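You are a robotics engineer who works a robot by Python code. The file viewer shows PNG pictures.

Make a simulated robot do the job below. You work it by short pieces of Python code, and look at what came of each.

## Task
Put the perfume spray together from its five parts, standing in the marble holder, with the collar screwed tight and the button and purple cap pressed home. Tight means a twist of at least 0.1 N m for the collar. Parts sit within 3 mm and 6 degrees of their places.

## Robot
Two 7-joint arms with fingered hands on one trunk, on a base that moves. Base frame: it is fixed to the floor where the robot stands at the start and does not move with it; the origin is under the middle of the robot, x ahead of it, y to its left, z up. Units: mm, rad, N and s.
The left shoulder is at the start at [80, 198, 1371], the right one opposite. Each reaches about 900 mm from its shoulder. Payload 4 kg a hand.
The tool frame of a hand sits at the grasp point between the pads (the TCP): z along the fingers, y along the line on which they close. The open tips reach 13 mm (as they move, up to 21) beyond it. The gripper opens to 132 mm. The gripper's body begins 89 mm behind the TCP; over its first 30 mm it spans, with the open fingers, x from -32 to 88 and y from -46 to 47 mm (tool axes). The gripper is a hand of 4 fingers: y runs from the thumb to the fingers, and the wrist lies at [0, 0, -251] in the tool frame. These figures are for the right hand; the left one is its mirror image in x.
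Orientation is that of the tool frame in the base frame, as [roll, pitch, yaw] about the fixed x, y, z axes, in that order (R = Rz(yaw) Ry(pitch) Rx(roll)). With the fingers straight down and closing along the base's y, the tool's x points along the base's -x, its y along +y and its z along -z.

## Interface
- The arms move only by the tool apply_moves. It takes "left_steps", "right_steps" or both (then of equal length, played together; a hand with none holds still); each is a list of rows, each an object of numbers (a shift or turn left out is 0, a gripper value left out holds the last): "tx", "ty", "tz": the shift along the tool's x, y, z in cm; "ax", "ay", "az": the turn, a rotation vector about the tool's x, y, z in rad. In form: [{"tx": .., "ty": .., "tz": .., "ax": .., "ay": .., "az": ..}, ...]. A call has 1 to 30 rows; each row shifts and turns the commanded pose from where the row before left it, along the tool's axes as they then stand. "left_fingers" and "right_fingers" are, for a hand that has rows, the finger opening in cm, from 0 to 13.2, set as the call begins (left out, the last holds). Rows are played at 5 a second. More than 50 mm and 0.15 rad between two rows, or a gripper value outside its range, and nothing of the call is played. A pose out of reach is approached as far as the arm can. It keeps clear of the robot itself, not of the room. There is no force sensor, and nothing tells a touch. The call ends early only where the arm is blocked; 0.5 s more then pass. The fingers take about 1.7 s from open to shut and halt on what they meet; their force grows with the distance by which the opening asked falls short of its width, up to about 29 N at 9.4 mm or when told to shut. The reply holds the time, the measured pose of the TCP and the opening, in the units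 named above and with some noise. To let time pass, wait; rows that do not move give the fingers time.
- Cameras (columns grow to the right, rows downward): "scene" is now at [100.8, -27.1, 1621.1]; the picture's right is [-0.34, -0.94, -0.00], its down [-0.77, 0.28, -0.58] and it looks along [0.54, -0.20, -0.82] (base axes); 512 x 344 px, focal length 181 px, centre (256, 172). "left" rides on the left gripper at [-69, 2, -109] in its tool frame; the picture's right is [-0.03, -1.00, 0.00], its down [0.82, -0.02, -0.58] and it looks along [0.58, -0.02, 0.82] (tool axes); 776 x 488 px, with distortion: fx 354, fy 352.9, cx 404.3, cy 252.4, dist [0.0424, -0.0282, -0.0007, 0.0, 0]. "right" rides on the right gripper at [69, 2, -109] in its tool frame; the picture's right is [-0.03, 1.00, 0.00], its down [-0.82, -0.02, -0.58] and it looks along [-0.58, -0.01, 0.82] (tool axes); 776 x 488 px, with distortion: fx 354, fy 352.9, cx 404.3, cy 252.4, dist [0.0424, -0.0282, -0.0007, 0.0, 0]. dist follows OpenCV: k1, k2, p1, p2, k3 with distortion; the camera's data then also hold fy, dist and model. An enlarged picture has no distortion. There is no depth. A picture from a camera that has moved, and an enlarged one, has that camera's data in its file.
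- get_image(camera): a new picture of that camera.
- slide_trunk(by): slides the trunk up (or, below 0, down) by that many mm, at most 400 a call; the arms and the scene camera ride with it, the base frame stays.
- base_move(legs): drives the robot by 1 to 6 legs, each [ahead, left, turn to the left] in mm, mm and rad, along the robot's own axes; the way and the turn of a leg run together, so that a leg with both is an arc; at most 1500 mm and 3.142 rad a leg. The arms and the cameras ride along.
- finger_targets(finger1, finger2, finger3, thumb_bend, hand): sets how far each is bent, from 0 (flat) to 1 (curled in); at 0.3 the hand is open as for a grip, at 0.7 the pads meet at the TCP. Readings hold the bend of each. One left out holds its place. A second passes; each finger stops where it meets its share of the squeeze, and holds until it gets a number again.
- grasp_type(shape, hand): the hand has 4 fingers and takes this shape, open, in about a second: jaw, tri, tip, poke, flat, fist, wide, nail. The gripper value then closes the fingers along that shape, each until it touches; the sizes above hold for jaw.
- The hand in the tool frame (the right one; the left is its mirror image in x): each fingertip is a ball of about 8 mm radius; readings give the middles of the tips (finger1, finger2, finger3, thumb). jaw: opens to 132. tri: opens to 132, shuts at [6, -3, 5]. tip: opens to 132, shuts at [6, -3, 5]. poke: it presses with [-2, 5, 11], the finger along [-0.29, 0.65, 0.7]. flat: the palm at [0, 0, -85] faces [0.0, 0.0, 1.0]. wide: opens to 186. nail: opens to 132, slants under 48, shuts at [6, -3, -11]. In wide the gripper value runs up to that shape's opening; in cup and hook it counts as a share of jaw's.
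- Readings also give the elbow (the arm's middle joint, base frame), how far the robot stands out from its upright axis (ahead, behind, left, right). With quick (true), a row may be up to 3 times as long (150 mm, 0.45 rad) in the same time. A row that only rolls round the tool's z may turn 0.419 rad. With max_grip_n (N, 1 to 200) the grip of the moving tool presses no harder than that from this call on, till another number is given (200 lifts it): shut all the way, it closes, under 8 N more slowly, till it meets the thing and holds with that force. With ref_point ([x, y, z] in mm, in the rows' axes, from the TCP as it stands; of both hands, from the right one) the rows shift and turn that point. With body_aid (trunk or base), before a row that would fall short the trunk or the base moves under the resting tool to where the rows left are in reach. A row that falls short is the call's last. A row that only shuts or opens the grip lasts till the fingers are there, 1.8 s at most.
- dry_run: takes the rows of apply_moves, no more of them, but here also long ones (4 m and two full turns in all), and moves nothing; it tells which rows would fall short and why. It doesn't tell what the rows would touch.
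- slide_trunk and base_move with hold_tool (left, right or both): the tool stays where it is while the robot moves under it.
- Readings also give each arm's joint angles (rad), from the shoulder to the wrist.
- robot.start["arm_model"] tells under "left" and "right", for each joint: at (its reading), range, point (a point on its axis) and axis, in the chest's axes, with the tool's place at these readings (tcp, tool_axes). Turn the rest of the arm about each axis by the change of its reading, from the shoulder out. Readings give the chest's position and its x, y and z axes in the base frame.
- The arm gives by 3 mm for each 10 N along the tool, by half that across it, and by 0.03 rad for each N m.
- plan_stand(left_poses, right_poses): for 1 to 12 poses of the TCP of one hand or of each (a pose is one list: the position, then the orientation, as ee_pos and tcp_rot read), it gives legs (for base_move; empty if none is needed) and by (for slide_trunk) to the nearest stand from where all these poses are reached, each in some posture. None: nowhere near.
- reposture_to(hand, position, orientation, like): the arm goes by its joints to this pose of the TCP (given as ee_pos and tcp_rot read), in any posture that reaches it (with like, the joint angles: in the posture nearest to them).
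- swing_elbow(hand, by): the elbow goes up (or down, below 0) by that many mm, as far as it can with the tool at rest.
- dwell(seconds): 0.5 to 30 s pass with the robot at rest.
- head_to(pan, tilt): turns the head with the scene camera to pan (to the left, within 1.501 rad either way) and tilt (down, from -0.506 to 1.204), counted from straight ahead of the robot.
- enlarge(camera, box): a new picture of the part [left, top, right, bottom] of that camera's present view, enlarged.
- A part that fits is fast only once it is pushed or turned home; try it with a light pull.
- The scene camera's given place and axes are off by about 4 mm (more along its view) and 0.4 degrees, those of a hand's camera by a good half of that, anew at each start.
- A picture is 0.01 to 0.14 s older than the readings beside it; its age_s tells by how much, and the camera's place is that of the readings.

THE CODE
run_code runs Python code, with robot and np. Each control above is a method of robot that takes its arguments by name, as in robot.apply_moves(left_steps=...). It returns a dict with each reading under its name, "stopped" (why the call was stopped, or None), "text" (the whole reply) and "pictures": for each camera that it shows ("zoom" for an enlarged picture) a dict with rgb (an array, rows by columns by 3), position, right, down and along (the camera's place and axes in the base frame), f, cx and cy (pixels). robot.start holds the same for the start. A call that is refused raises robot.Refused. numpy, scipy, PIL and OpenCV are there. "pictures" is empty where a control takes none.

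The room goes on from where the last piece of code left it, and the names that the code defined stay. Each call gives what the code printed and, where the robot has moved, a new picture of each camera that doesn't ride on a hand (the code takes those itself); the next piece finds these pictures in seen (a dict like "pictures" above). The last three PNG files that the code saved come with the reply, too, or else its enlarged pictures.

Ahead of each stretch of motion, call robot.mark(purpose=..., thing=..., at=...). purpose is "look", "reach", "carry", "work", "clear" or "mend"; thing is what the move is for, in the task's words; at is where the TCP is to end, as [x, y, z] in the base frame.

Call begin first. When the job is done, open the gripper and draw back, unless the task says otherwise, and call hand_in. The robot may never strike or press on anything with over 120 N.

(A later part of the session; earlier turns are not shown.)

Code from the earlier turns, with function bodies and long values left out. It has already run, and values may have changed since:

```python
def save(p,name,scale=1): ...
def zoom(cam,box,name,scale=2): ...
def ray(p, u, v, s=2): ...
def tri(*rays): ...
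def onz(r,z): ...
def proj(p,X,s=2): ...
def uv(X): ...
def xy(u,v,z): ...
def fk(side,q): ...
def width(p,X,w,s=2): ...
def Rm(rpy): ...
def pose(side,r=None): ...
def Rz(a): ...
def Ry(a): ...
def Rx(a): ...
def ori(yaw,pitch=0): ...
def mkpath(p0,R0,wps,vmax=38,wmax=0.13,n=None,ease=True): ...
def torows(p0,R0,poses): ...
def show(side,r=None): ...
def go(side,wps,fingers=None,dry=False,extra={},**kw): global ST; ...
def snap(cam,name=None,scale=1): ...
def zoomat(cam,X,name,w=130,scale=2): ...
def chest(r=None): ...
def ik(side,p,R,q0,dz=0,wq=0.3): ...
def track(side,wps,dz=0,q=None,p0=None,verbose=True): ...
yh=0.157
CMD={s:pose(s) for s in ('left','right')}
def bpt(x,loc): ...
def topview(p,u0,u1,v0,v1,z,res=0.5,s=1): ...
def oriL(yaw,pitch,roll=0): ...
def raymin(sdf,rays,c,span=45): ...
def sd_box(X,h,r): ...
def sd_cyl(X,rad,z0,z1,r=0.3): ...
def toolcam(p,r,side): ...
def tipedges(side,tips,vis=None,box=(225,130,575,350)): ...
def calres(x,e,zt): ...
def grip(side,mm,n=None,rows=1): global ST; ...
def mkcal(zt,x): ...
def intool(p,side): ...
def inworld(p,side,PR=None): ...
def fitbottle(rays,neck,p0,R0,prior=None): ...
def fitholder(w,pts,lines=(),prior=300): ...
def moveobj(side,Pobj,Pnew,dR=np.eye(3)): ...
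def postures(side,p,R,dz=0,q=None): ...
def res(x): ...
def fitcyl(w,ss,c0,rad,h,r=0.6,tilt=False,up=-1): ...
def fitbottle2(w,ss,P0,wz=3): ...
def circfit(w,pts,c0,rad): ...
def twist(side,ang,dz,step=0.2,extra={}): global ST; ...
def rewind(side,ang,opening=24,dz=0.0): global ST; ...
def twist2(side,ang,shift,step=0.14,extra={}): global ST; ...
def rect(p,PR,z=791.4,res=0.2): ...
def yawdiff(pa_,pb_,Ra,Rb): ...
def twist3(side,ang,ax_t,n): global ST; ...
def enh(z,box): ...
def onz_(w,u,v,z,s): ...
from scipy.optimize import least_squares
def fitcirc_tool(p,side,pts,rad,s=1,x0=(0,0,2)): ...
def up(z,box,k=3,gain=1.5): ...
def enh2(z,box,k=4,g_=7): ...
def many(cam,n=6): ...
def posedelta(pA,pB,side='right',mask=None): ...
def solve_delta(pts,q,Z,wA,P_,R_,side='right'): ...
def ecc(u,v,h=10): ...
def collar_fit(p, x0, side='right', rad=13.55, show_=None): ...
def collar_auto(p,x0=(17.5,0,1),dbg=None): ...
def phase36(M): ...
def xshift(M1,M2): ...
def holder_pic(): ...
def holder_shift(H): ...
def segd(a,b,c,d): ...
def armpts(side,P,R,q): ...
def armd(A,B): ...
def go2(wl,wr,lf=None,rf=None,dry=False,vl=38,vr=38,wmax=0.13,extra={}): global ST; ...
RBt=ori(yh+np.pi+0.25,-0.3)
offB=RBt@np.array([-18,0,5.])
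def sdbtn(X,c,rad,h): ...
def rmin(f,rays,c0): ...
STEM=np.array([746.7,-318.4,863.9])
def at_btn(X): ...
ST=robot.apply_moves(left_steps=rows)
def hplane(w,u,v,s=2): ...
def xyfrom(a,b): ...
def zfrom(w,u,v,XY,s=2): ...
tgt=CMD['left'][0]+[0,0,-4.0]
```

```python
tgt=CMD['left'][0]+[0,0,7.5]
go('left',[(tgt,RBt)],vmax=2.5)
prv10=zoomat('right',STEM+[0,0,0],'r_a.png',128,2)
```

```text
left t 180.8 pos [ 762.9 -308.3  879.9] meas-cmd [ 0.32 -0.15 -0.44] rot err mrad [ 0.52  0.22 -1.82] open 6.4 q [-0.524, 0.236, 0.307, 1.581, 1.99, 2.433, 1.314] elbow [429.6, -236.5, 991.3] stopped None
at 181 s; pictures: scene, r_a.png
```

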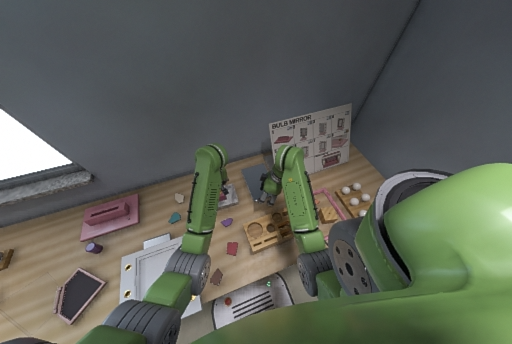

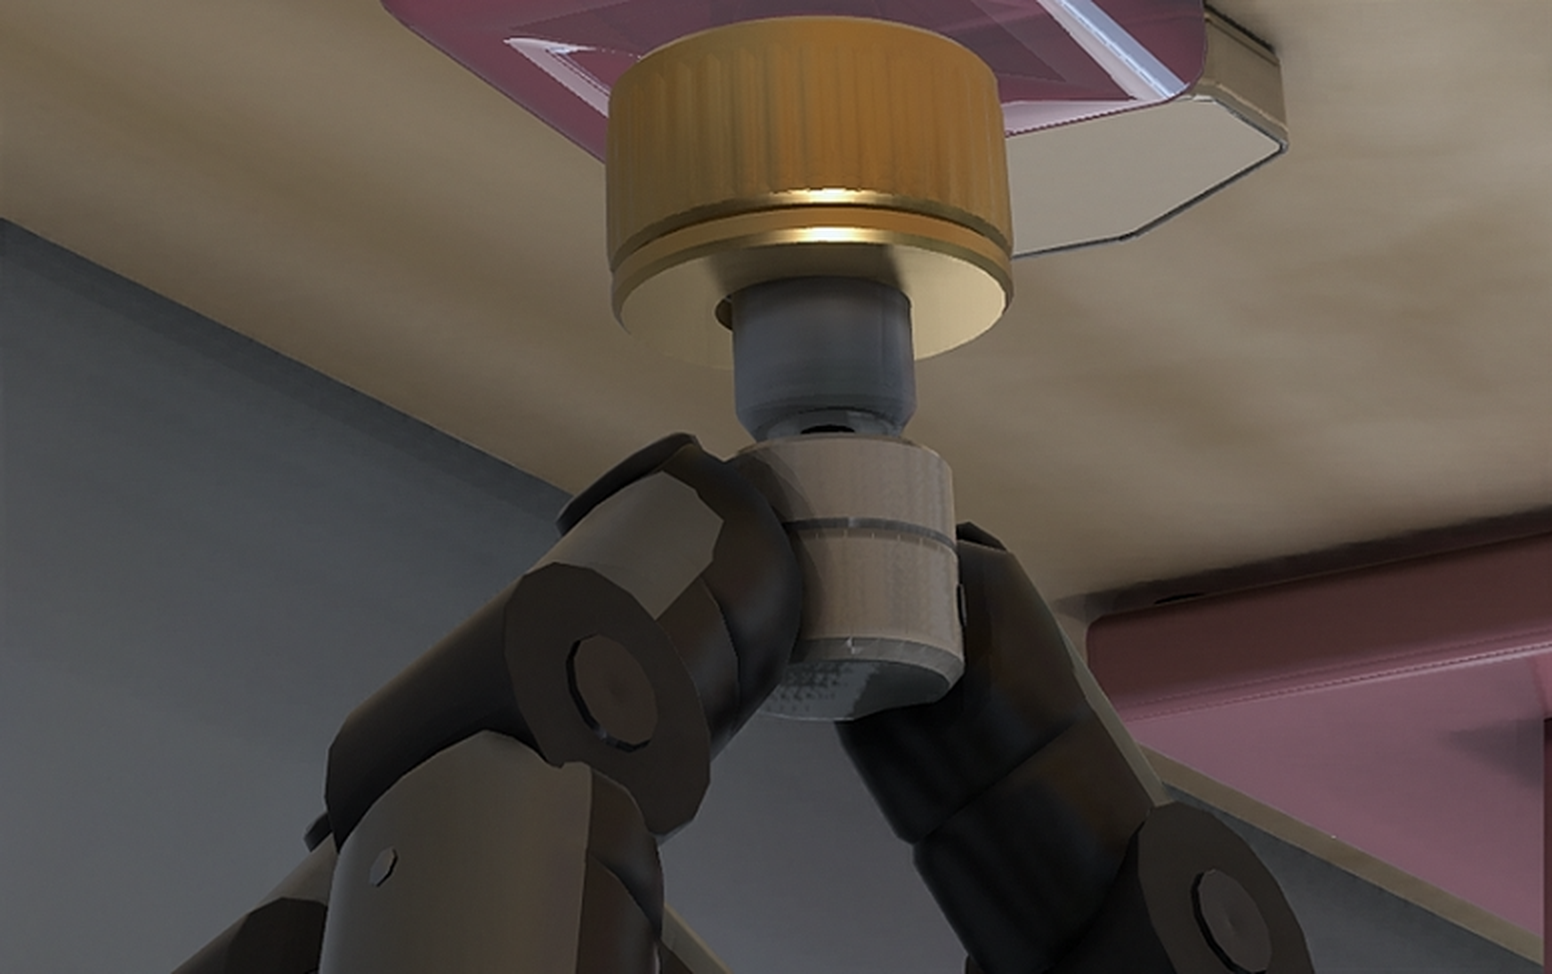

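```python
zs=zoomat('scene',np.array([630,190,780.]),'s_c.png',86,3)
CP=np.array([626,191,759.5])
for dy in (0.25,0.5,0.8):
    R=ori(yh+np.pi+dy,-0.3); off=R@np.array([-18,0,5.]); print(dy)
    track('left',[(CMD['left'][0]+[0,0,30],RBt),(CP+[0,0,80]-off,R),(CP+[0,0,33]-off,R),(CP+[0,0,100]-off,R),(STEM*[1,1,0]+[0,0,920]-offB,RBt),(STEM*[1,1,0]+[0,0,865]-offB,RBt)])
```

```text
0.25
   left [ 763. -308.  910.] q -0.53 0.23 0.41 1.54 1.87 2.57 1.19 err 0.0 elbow [ 443. -241. 1003.]
   left [640. 197. 850.] q 0.72 0.25 0.30 1.47 2.52 2.17 0.38 err 0.0 elbow [387. -57. 991.]
   left [640. 197. 803.] q 0.72 0.25 0.22 1.42 2.63 1.98 0.47 err 0.0 elbow [381. -65. 982.]
   left [640. 197. 870.] q 0.72 0.25 0.35 1.47 2.47 2.25 0.34 err 0.0 elbow [390. -53. 997.]
   left [ 761. -312.  930.] q -0.54 0.23 0.48 1.52 1.78 2.68 1.10 err 0.0 elbow [ 448. -245. 1012.]
   left [ 761. -312.  875.] q -0.54 0.24 0.31 1.56 2.00 2.41 1.35 err 0.0 elbow [ 432. -238.  991.]
0.5
   left [ 763. -308.  910.] q -0.53 0.23 0.41 1.54 1.87 2.57 1.19 err 0.0 elbow [ 443. -241. 1003.]
   left [638. 201. 850.] q 0.69 0.24 0.28 1.50 2.45 2.15 0.65 err 0.0 elbow [388. -63. 988.]
   left [638. 201. 803.] q 0.69 0.25 0.20 1.45 2.56 1.95 0.75 err 0.0 elbow [381. -71. 980.]
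   left [638. 201. 870.] q 0.69 0.24 0.33 1.50 2.41 2.23 0.60 err 0.0 elbow [392. -59. 994.]
   left [ 761. -312.  930.] q -0.54 0.22 0.49 1.51 1.78 2.67 1.11 err 0.0 elbow [ 448. -245. 1012.]
   left [ 761. -312.  875.] q -0.54 0.23 0.32 1.55 2.01 2.41 1.35 err 0.0 elbow [ 432. -238.  991.]
0.8
   left [ 763. -308.  910.] q -0.53 0.23 0.41 1.54 1.87 2.57 1.19 err 0.0 elbow [ 443. -241. 1003.]
   left [635. 204. 850.] q 0.65 0.25 0.26 1.52 2.35 2.15 0.96 err 0.0 elbow [393. -67. 987.]
   left [635. 204. 803.] q 0.65 0.25 0.18 1.47 2.46 1.96 1.07 err 0.0 elbow [385. -75. 979.]
   left [635. 204. 870.] q 0.65 0.25 0.31 1.52 2.30 2.23 0.91 err 0.0 elbow [397. -63. 993.]
   left [ 761. -312.  930.] q -0.54 0.22 0.51 1.50 1.79 2.67 1.11 err 0.0 elbow [ 448. -244. 1013.]
   left [ 761. -312.  875.] q -0.54 0.23 0.33 1.54 2.01 2.40 1.35 err 0.0 elbow [ 432. -238.  992.]
at 181 s; pictures: s_c.png
```

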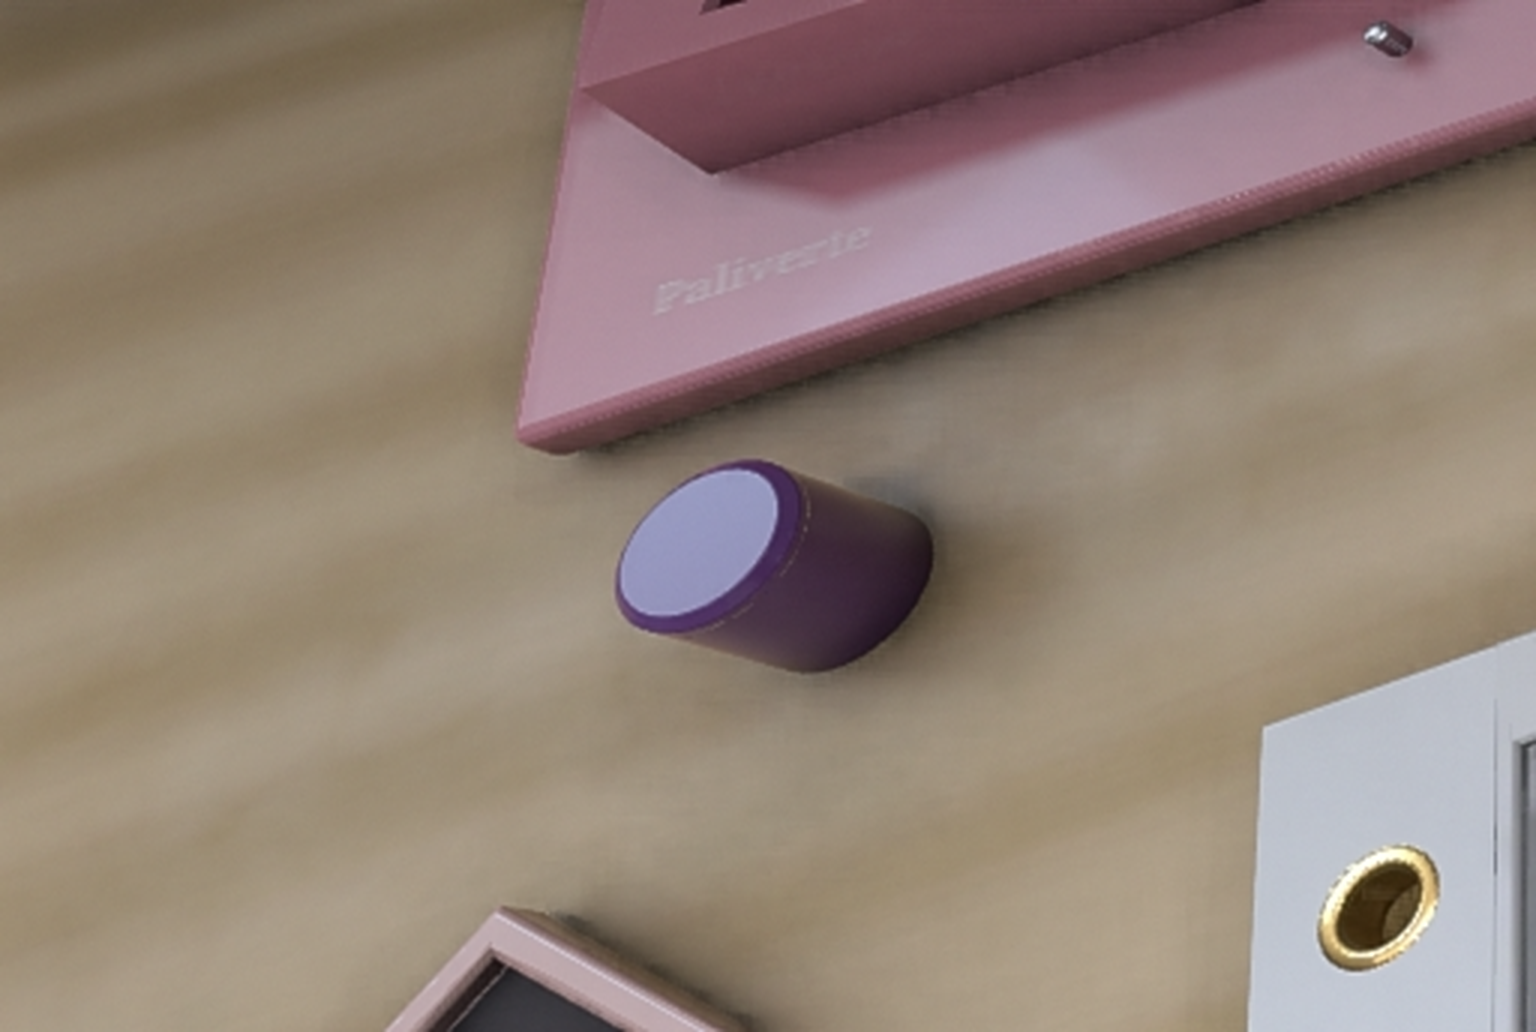

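```python
def sdcap(X,c,rad,h,ch=2.0):
    Y=X-c; r=np.hypot(Y[...,0],Y[...,1])-rad; z=Y[...,2]
    return np.maximum(np.maximum(r,np.maximum(-z,z-h)),(r+(z-h)+ch)/np.sqrt(2))
def rmin(f,rays,c0,L=50):
    out=[]
    for o,d in rays:
        t=(c0-o)@d+np.linspace(-L,L,2001); out.append(f(o+t[:,None]*d).min())
    return np.array(out)
rs=[ray(zs,*p,3) for p in [(615,590),(640,520),(700,473),(760,459),(850,490),(915,515),(934,555),(900,625),(815,674),(730,655),(650,632)]]
s=least_squares(lambda x_:rmin(lambda X:sdcap(X,np.array([x_[0],x_[1],759.5]),x_[2],x_[3]),rs,CP),[626,191,16.5,40],diff_step=1e-4); print(s.x,np.abs(s.fun).max())
CP=np.array([s.x[0],s.x[1],759.5]); HC=s.x[3]
RC=ori(yh+np.pi+0.5,-0.3); offC=RC@np.array([-18,0,5.])
p0=CMD['left'][0]
robot.mark(purpose='clear',thing='white button',at=[float(t) for t in p0+[0,0,30]])
go('left',[(p0+[0,0,-1.7],RBt)],vmax=2)
grip('left',34)
p0=CMD['left'][0]
pre=CP+[0,0,HC+28]-offC
robot.mark(purpose='reach',thing='purple cap',at=[float(t) for t in CP+[0,0,HC-9]-offC])
wps=[(p0+[0,0,18],RBt),(p0+[-5,15,36],RBt),(np.array([700,-50,905.]),ori(yh+np.pi+0.38,-0.3)),(pre+[3,-15,18],RC),(pre,RC)]
go('left',wps,dry=True,vmax=36)
go('left',wps,fingers=56,vmax=36)
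pc0=snap('left','l_a.png')
pc1=zoomat('left',CP+[0,0,22],'l_b.png',260,2)
prv11=zoomat('right',STEM+[0,0,-8],'r_a.png',128,2)
```

```text
[624.37 189.33  17.64  43.57] 0.21190820134532462
left t 181.2 pos [ 762.5 -309.2  877.9] meas-cmd [-0.08 -1.05 -0.74] rot err mrad [ 0.52  0.22 -1.82] open 6.4 q [-0.525, 0.237, 0.304, 1.58, 1.995, 2.426, 1.321] elbow [430.7, -240.6, 988.6] stopped None
left t 182.6 pos [ 762.4 -309.2  878.4] meas-cmd [-0.18 -1.05 -0.24] rot err mrad [-0.27  2.06 -1.83] open 33.7 q [-0.524, 0.239, 0.305, 1.578, 1.993, 2.429, 1.318] elbow [430.7, -240.6, 988.6] stopped None
  tips [[-18.2, 26.4, 5.0], [18.1, 23.5, 4.7], [18.3, -24.8, 6.0], [-17.6, -24.9, 5.1]] bend [0.59, 0.6, 0.6, 0.6]
18 every row is in reach
left fingertips at the last pose, as now bent (base frame): [[641.0, 168.0, 830.0], [667.0, 191.0, 841.0], [637.0, 230.0, 840.0], [609.0, 208.0, 830.0]]
left t 187.4 pos [637.4 197.4 840.9] meas-cmd [ 0.59 -1.53 -0.27] rot err mrad [ 1.96  1.51 -3.23] open 55.3 q [0.693, 0.227, 0.269, 1.511, 2.471, 2.115, 0.663] elbow [382.7, -68.4, 985.2] stopped None
at 187 s; pictures: scene, l_a.png, l_b.png, r_a.png
```

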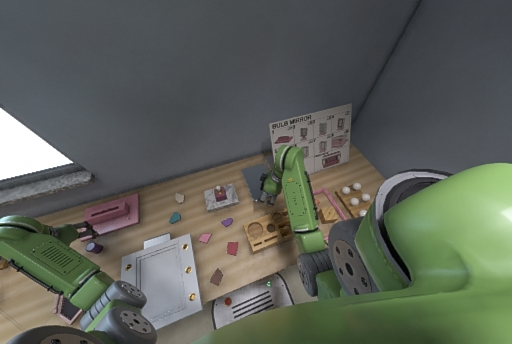

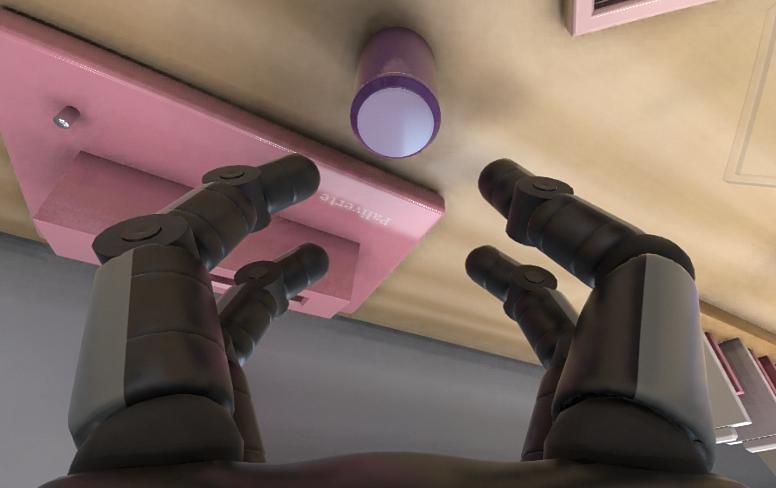

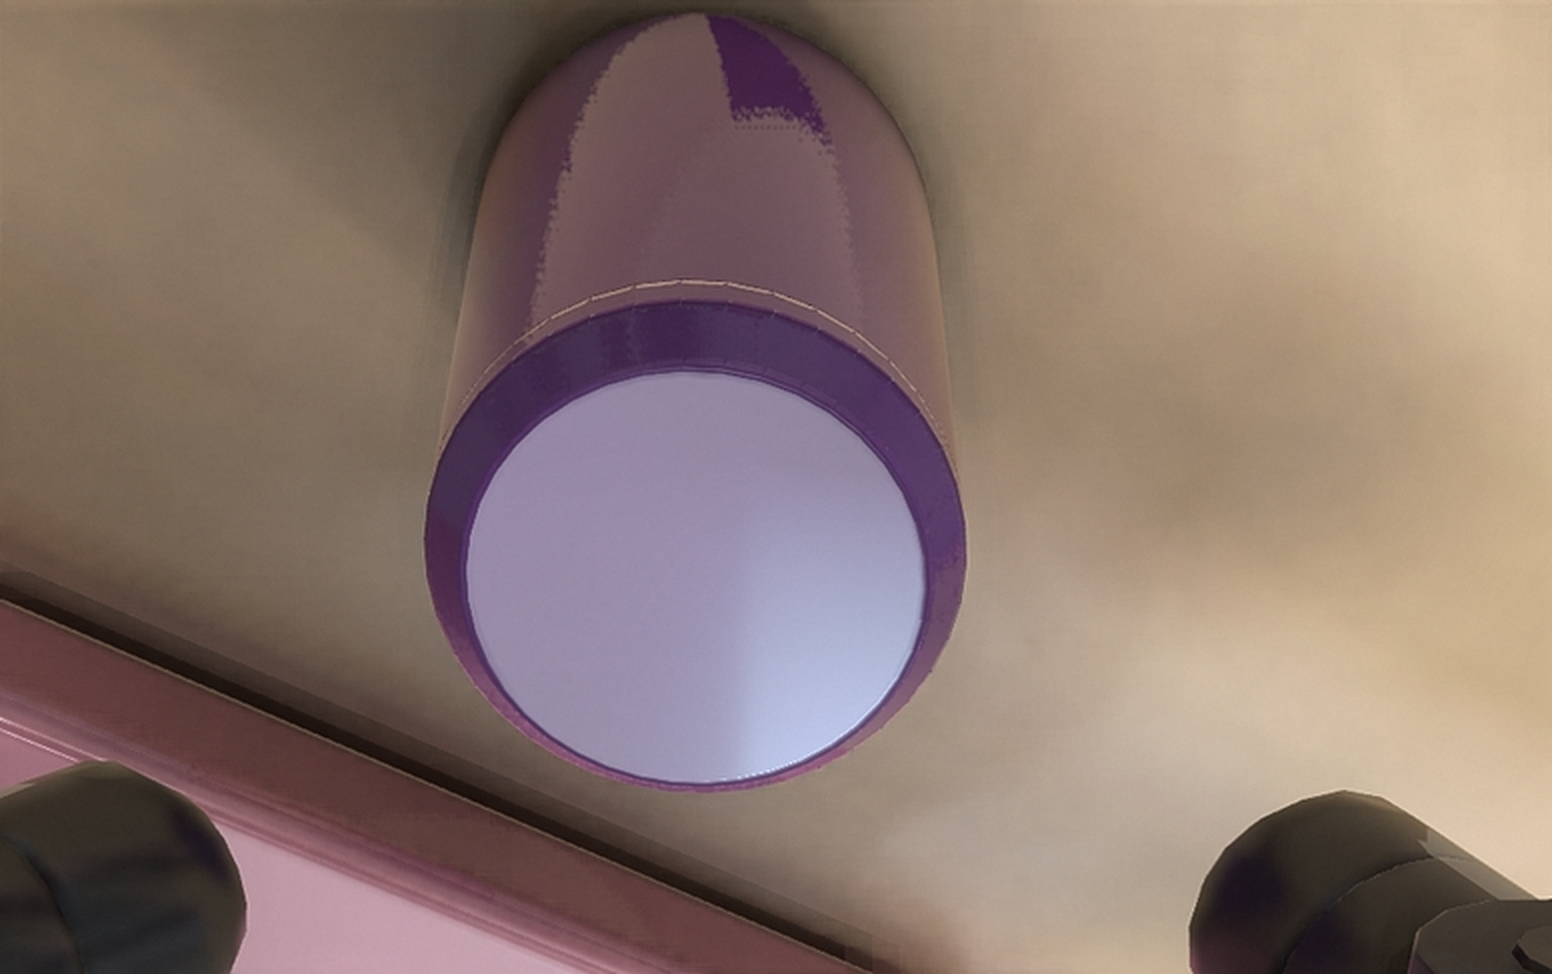

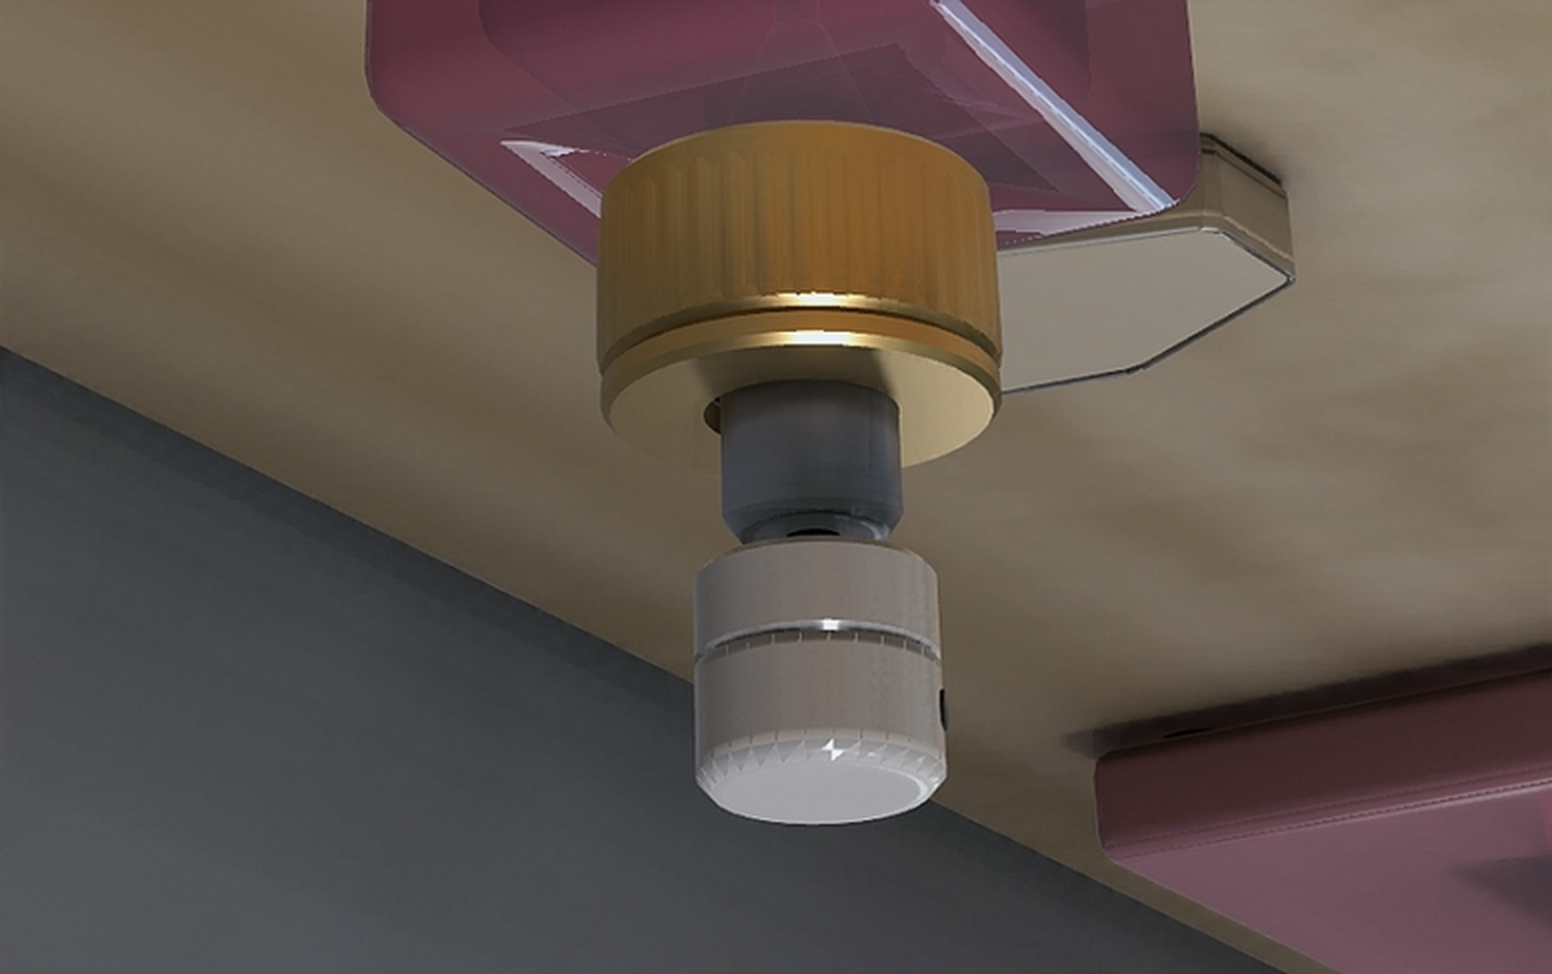

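```python
PRl=pose('left'); wl_=inworld(pc1,'left',PRl)
sl=[(705,12),(590,42),(510,120),(820,52),(900,140),(465,280),(942,290),(424,540),(967,540),(700,793),(500,715),(890,720),(450,640),(945,640)]
rl=[ray(wl_,*p) for p in sl]
for zt in (759.0,760.5):
    s=least_squares(lambda x_:rmin(lambda X:sdcap(X,np.array([x_[0],x_[1],zt]),x_[2],x_[3],2.5),rl,CP+[0,0,20]),[624,189,17,43],diff_step=1e-4); print(zt,s.x,np.abs(s.fun).max())
    print('  flat top',onz(ray(wl_,466,570),zt+s.x[3]),onz(ray(wl_,926,585),zt+s.x[3]),onz(ray(wl_,693,372),zt+s.x[3]),onz(ray(wl_,698,783),zt+s.x[3]))
```

```text
759.0 [623.28 183.86  17.6   43.98] 0.2808038091243894
  flat top [631.16 171.44 802.98] [613.43 195.08 802.98] [611.75 174.81 802.98] [634.91 193.16 802.98]
760.5 [622.79 183.49  17.52  43.31] 0.29261896395622244
  flat top [630.68 171.21 803.81] [613.06 194.69 803.81] [611.4  174.56 803.81] [634.4  192.78 803.81]
at 187 s; pictures: none, as the robot has not moved
```

```python
CP=np.array([623.1,183.7,759.6]); HC=43.6
P,R=pose('left'); mid=P+R@np.array([-18,0,5.])
tgt=CMD['left'][0]+(CP+[0,0,HC-11]-mid)
go('left',[(tgt+[0,0,18],RC),(tgt,RC)],vmax=11)
print(ST['left_fingertips'])
pc2=zoomat('left',CP+[0,0,27],'l_b.png',280,2)
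```

```text
left t 189.0 pos [633.5 194.1 802. ] meas-cmd [-1.51 -0.67 -0.56] rot err mrad [ 0.45  0.34 -5.82] open 55.3 q [0.691, 0.216, 0.204, 1.482, 2.555, 1.962, 0.742] elbow [377.0, -79.7, 978.4] stopped None
[[-18.8, 36.1, 5.5], [18.3, 36.1, 4.6], [17.8, -36.0, 4.7], [-18.5, -36.3, 5.0]]
at 189 s; pictures: scene, l_b.png
```

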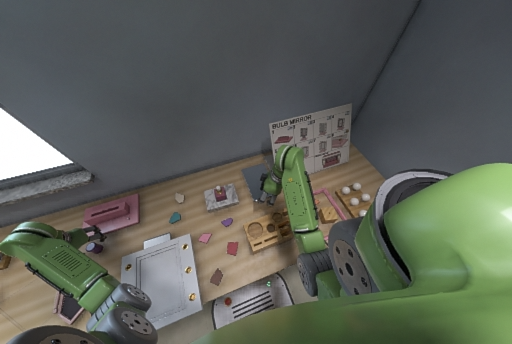

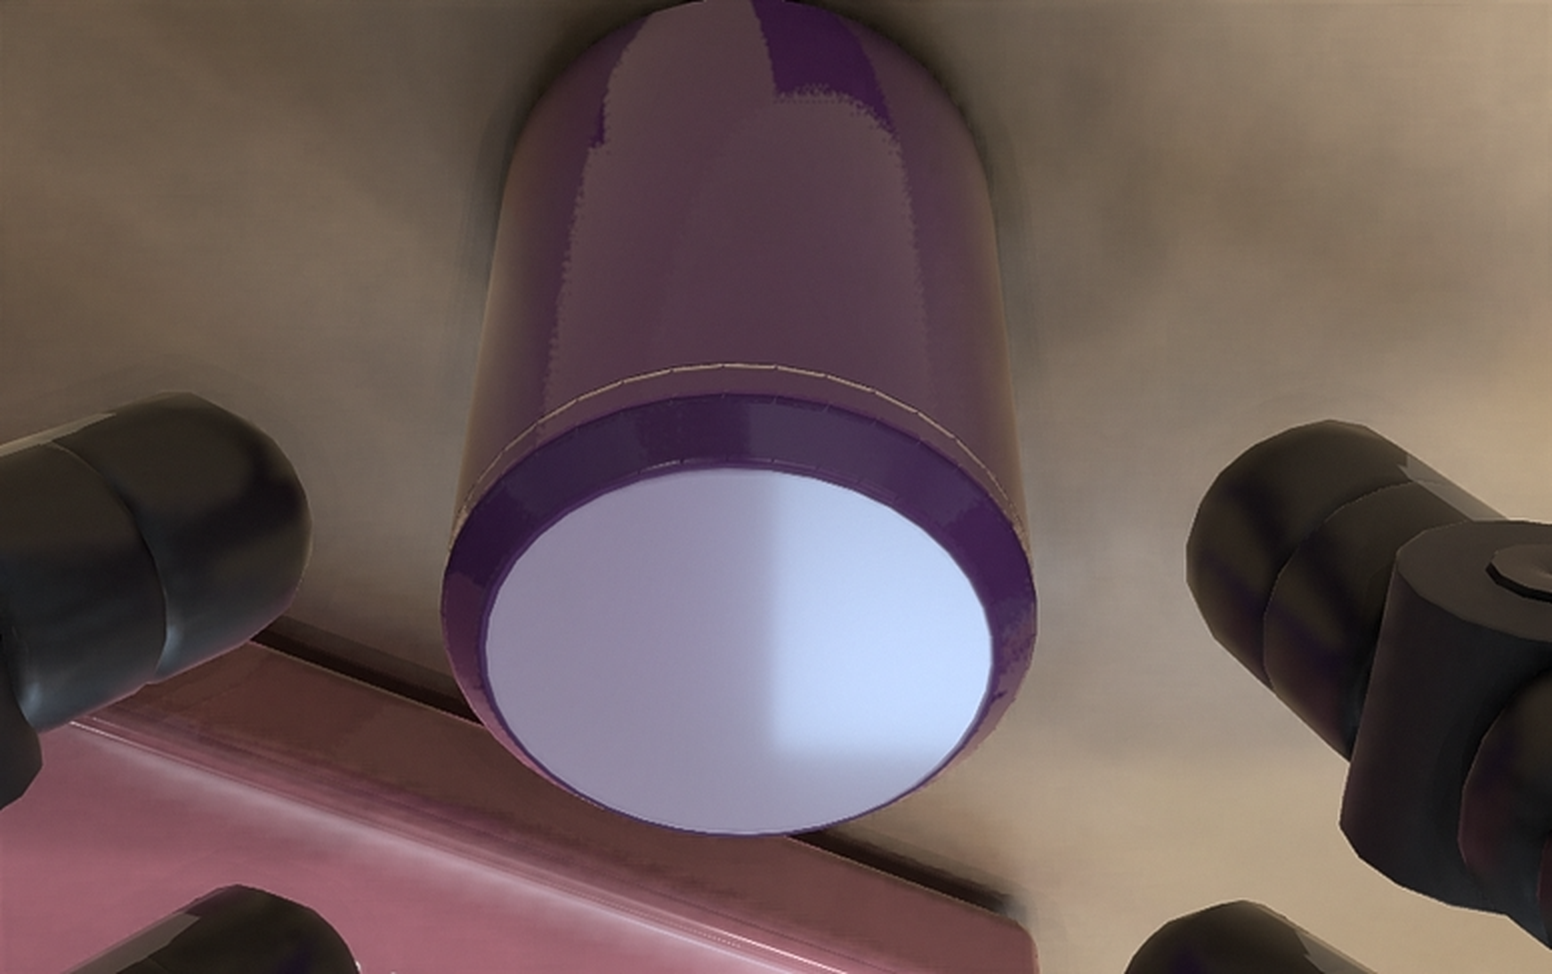

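```python
PRl=pose('left'); wl_=inworld(pc2,'left',PRl)
sl=[(620,22),(545,85),(880,30),(960,110),(490,260),(1002,260),(441,610),(1038,610),(740,836),(530,765),(940,775),(460,690),(1020,695)]
rl=[ray(wl_,*p) for p in sl]
s=least_squares(lambda x_:rmin(lambda X:sdcap(X,x_[:3],x_[3],HC,2.5),rl,CP+[0,0,20]),[623,184,759.6,17.5],diff_step=1e-4); print(s.x,np.abs(s.fun).max())
s=least_squares(lambda x_:rmin(lambda X:sdcap(X,x_[:3],17.5,HC,2.5),rl,CP+[0,0,20]),[623,184,759.6],diff_step=1e-4); print(s.x,np.abs(s.fun).max())
mid=PRl[0]+PRl[1]@np.array([-18,0,5.]); dd=s.x-mid; hd=np.array([np.cos(yh+.5),np.sin(yh+.5),0]); print('cap-mid',dd,'along',dd@hd,'across',dd@np.cross([0,0,1],hd))
```

```text
[620.38 183.04 760.44  17.63] 0.1562569905211717
[620.   182.76 760.99] 0.1644155616044145
cap-mid [ -0.99  -1.82 -30.91] along -1.8979192747158726 across -0.8370909712066226
at 189 s; pictures: none, as the robot has not moved
```

```python
tgt=CMD['left'][0]+hd*-1.3+np.cross([0,0,1],hd)*-0.6
go('left',[(tgt,RC)],vmax=3)
grip('left',0,14,rows=5)
pc3=zoomat('left',CP+[0,0,24],'l_b.png',280,2)
```

```text
left t 189.4 pos [634.4 193.2 801.9] meas-cmd [ 0.06 -0.3  -0.66] rot err mrad [ 1.96  1.51 -3.23] open 55.3 q [0.691, 0.213, 0.206, 1.485, 2.555, 1.963, 0.742] elbow [376.6, -79.4, 975.0] stopped None
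left t 191.7 pos [634.5 193.3 802.2] meas-cmd [ 0.16 -0.2  -0.36] rot err mrad [ 1.97  1.51 -5.23] open 18.3 q [0.691, 0.213, 0.206, 1.485, 2.555, 1.963, 0.742] elbow [376.6, -79.4, 975.0] stopped None
  tips [[-17.5, 24.6, 5.0], [17.9, 6.2, 6.4], [18.3, -6.0, 5.9], [-18.0, -23.1, 5.2]] bend [0.6, 0.7, 0.71, 0.61]
at 192 s; pictures: scene, l_b.png
```

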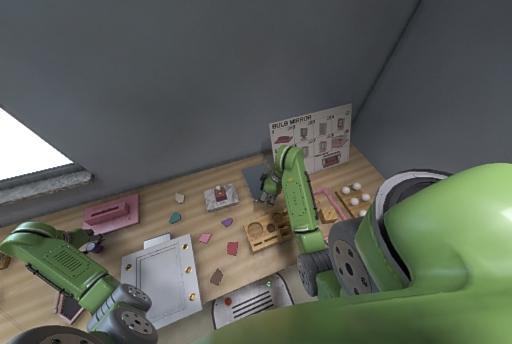

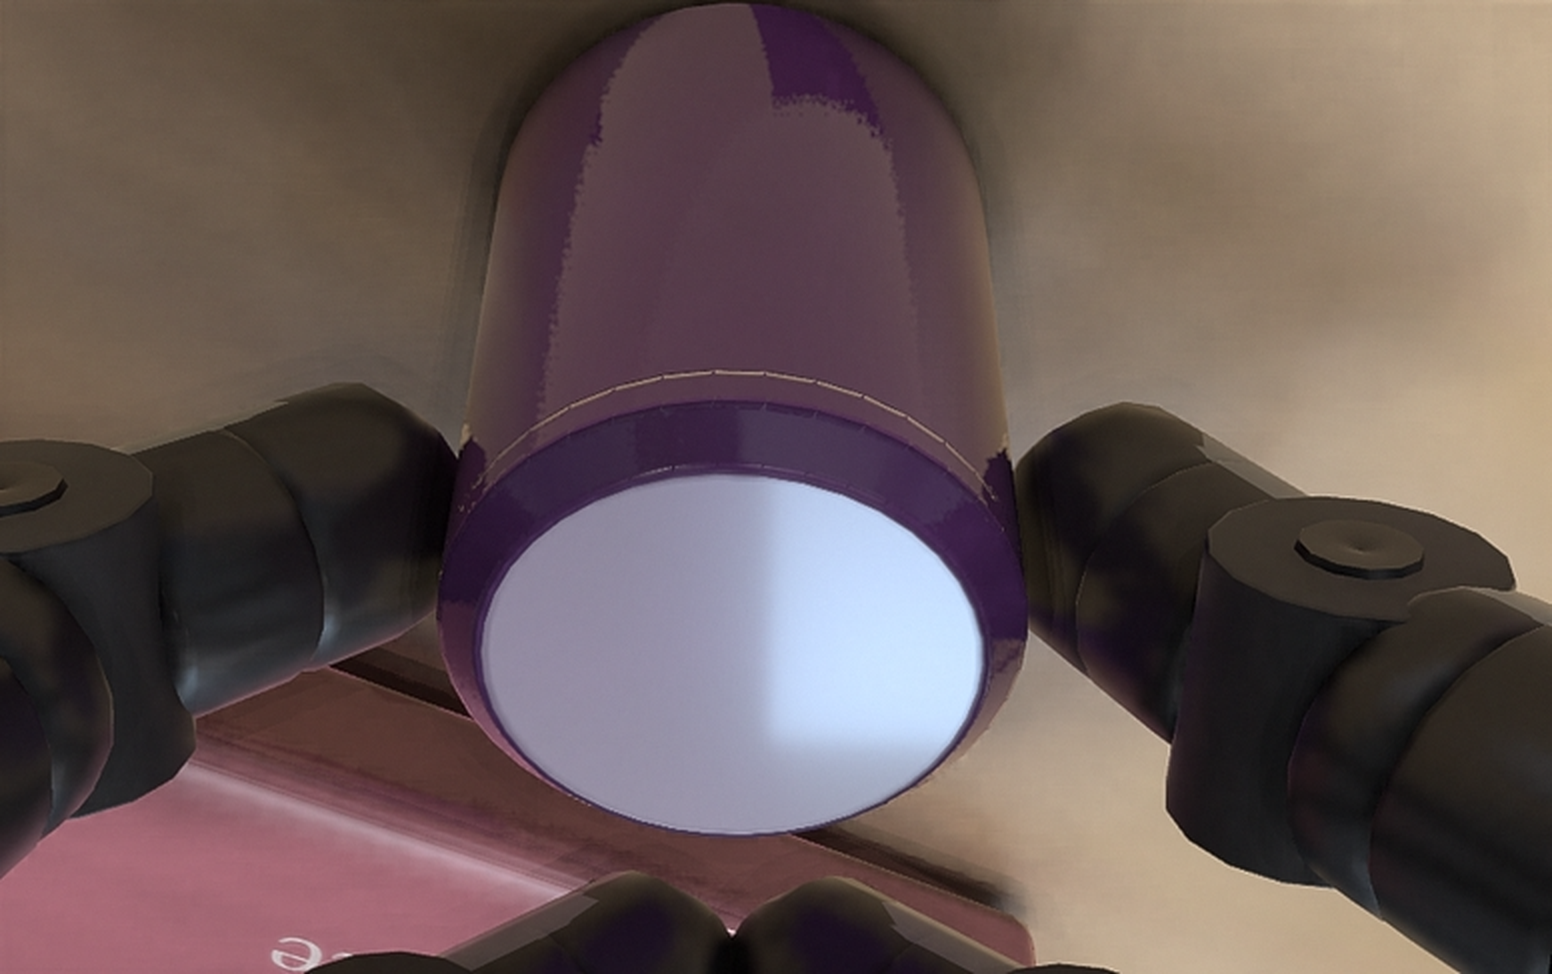

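```python
PRl=pose('left'); wl_=inworld(pc3,'left',PRl)
sl=[(735,3),(615,30),(540,92),(870,36),(950,115),(485,260),(994,260),(437,615),(1029,615),(735,836),(525,765),(933,775),(456,695),(1012,695)]
rl=[ray(wl_,*p) for p in sl]
s=least_squares(lambda x_:rmin(lambda X:sdcap(X,x_[:3],17.6,HC,2.5),rl,CP+[0,0,20]),[623,184,759.6],diff_step=1e-4); print(s.x,np.abs(s.fun).max())
CIN=PRl[1].T@(s.x-PRl[0]); print('cap bottom in tool',CIN, 'cap-mid',s.x-(PRl[0]+PRl[1]@np.array([-18,0,5.])))
RP=ori(yh+np.pi+0.2,-0.3); COL=np.array([747.3,-318.4,0])
def at_cap(X,R=RP): return (np.array(X)-R@CIN+np.array([0.0,0.5,0.8]),R)
p0=CMD['left'][0]
robot.mark(purpose='carry',thing='purple cap',at=[float(t) for t in at_cap(COL+[0,0,833])[0]])
poses=mkpath(p0,RC,[(p0+[0,0,16],RC)],vmax=8,ease=False)
poses+=mkpath(*poses[-1],[(p0+[4,-15,62],RC),at_cap([685,-60,872],ori(yh+np.pi+0.35,-0.3)),at_cap([740,-285,892],ori(yh+np.pi+0.22,-0.3)),at_cap(COL+[0,0,882])],vmax=34)
rows=torows(p0,RC,poses); print(len(rows),robot.dry_run(left_steps=rows)['text'])
print(np.array([p+R@CIN for p,R in poses])[-7:])
ST=robot.apply_moves(left_steps=rows); CMD['left']=poses[-1]; show('left'); print(ST['left_fingertips'])
pc4=zoomat('left',COL+[0,0,880],'l_b.png',330,2)
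prv12=zoomat('right',COL+[0,0,878],'r_a.png',250,2)
```

```text
[622.37 182.94 760.66] 0.22492742878760197
cap bottom in tool [-27.49   0.98  34.97] cap-mid [  0.38  -0.85 -31.44]
21 every row is in reach
left fingertips at the last pose, as now bent (base frame): [[756.0, -341.0, 913.0], [782.0, -312.0, 923.0], [778.0, -300.0, 923.0], [739.0, -296.0, 913.0]]
[[ 710.95 -163.09  885.37]
 [ 718.53 -193.91  888.38]
 [ 725.97 -224.61  890.74]
 [ 733.21 -255.11  892.27]
 [ 740.18 -285.29  892.79]
 [ 745.08 -307.57  886.83]
 [ 747.3  -317.9   882.8 ]]
left t 197.0 pos [ 762.9 -311.6  923.2] meas-cmd [ 1.02 -0.19 -1.13] rot err mrad [2.32 0.87 0.77] open 19.0 q [-0.525, 0.215, 0.454, 1.543, 1.854, 2.606, 1.119] elbow [439.6, -240.8, 1010.6] stopped None
[[-18.3, 23.3, 5.1], [17.8, 6.0, 3.9], [17.8, -4.3, 3.4], [-17.5, -21.5, 5.4]]
at 197 s; pictures: scene, l_b.png, r_a.png
```

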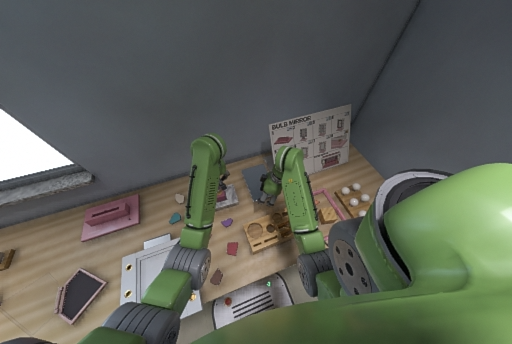

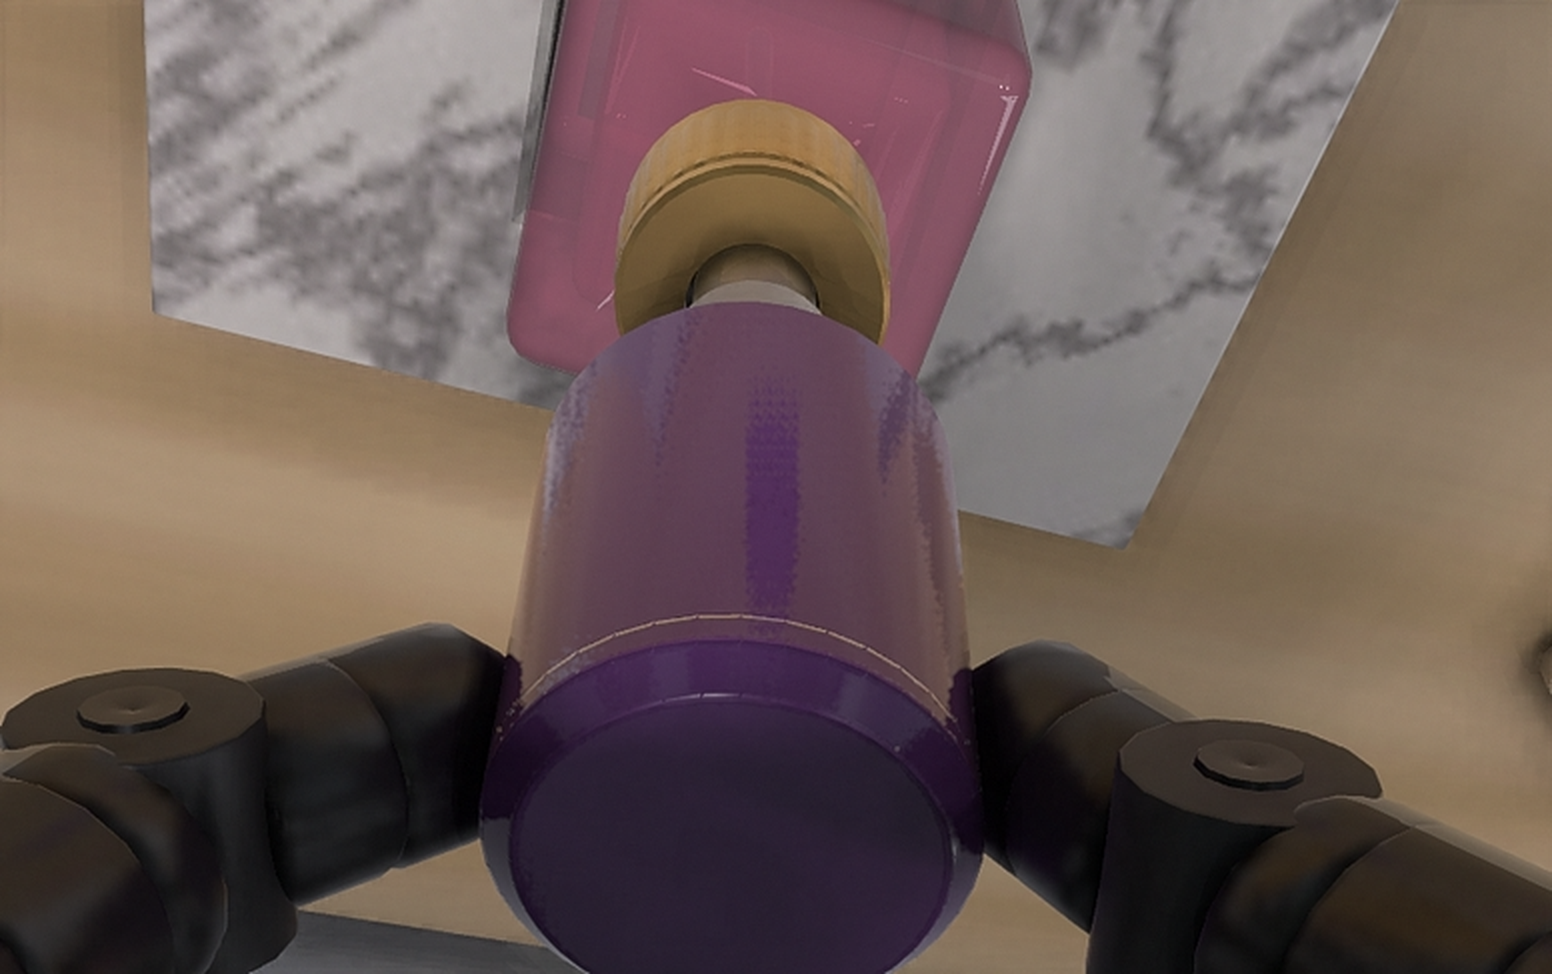

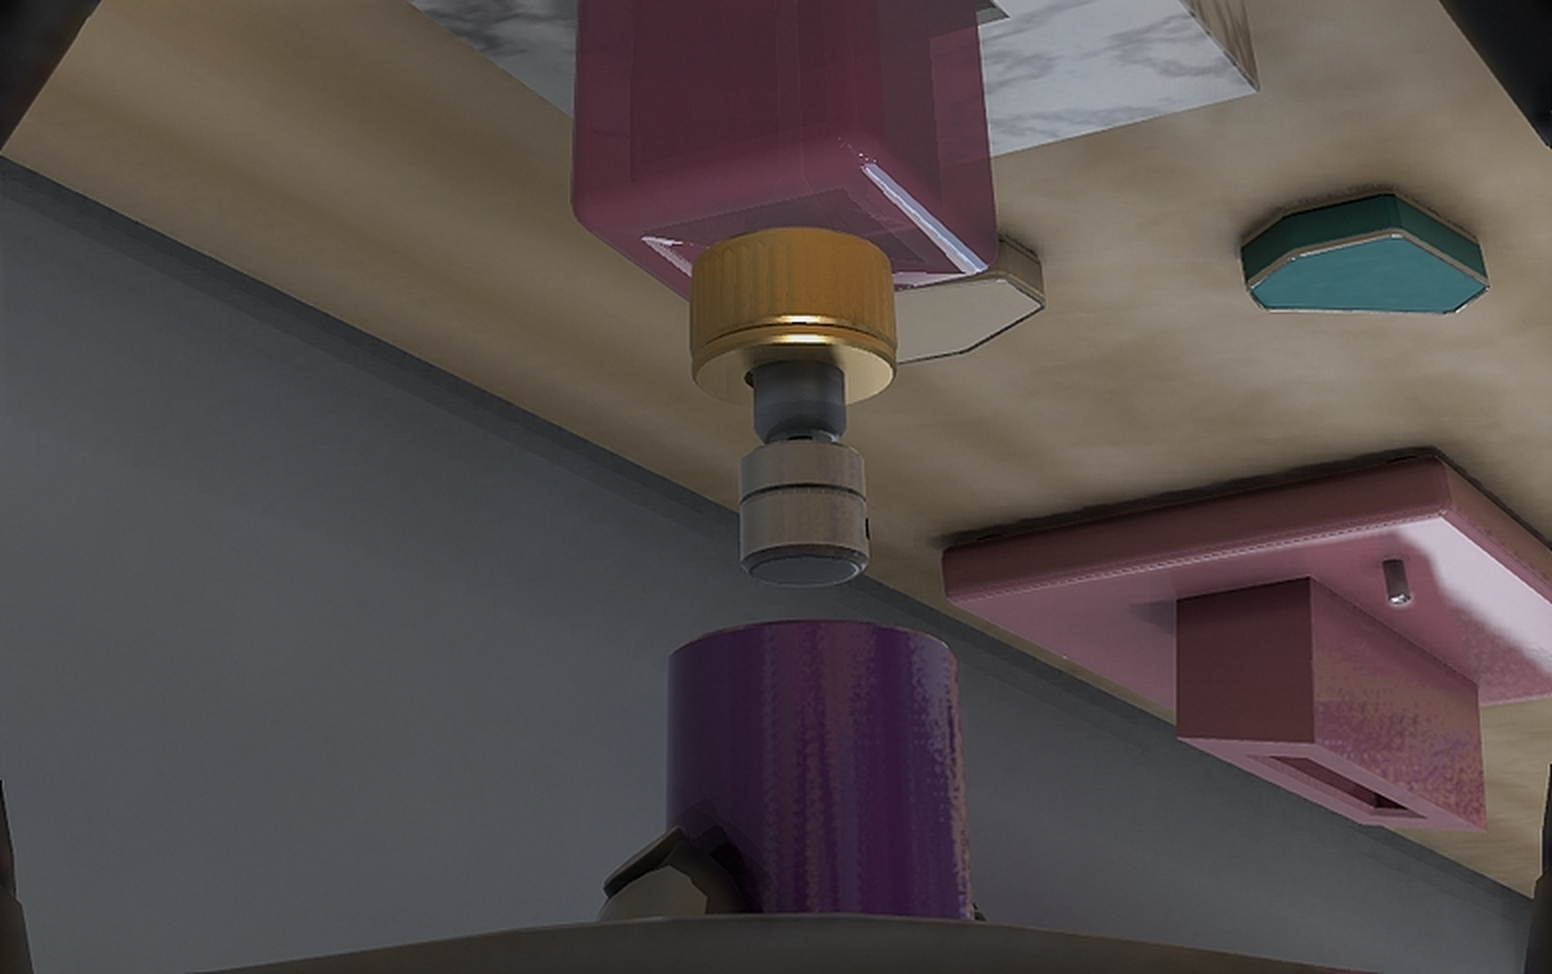

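```python
wl_=inworld(pc4,'left',pose('left')); wr_=inworld(prv12,'right',pose('right'))
S=xyfrom(hplane(wl_,753,285),hplane(wr_,794,365)); B_=xyfrom(hplane(wl_,747.5,460),hplane(wr_,812.5,662)); T_=xyfrom(hplane(wl_,733.5,830),hplane(wr_,819.5,900))
zc=zfrom(wr_,794,376,S); zb_=zfrom(wr_,812.5,660,B_); print('collar',S,zc,'cap bottom',B_,zb_,'upper',T_,'diff',S-B_,'button top',zfrom(wr_,804,571,S))
d_=S-B_
tgt=CMD['left'][0]+[d_[0],d_[1],-(zb_-zc-3.5)]
go('left',[(CMD['left'][0]+[d_[0],d_[1],-10],RP),(tgt,RP)],vmax=8)
pc5=zoomat('left',COL+[0,0,850],'l_b.png',300,2)
prv13=zoomat('right',COL+[0,0,856],'r_a.png',170,2)
```

```text
collar [ 748.51 -318.14] 848.099453831041 cap bottom [ 747.08 -318.82] 882.2402776515307 upper [ 747.04 -319.24] diff [1.44 0.68] button top 871.9214010515301
left t 198.5 pos [ 763.7 -309.8  893.2] meas-cmd [ 0.38  0.94 -0.49] rot err mrad [2.32 0.87 0.77] open 19.2 q [-0.524, 0.225, 0.347, 1.571, 1.974, 2.461, 1.246] elbow [433.3, -238.2, 1000.2] stopped None
at 199 s; pictures: scene, l_b.png, r_a.png
```

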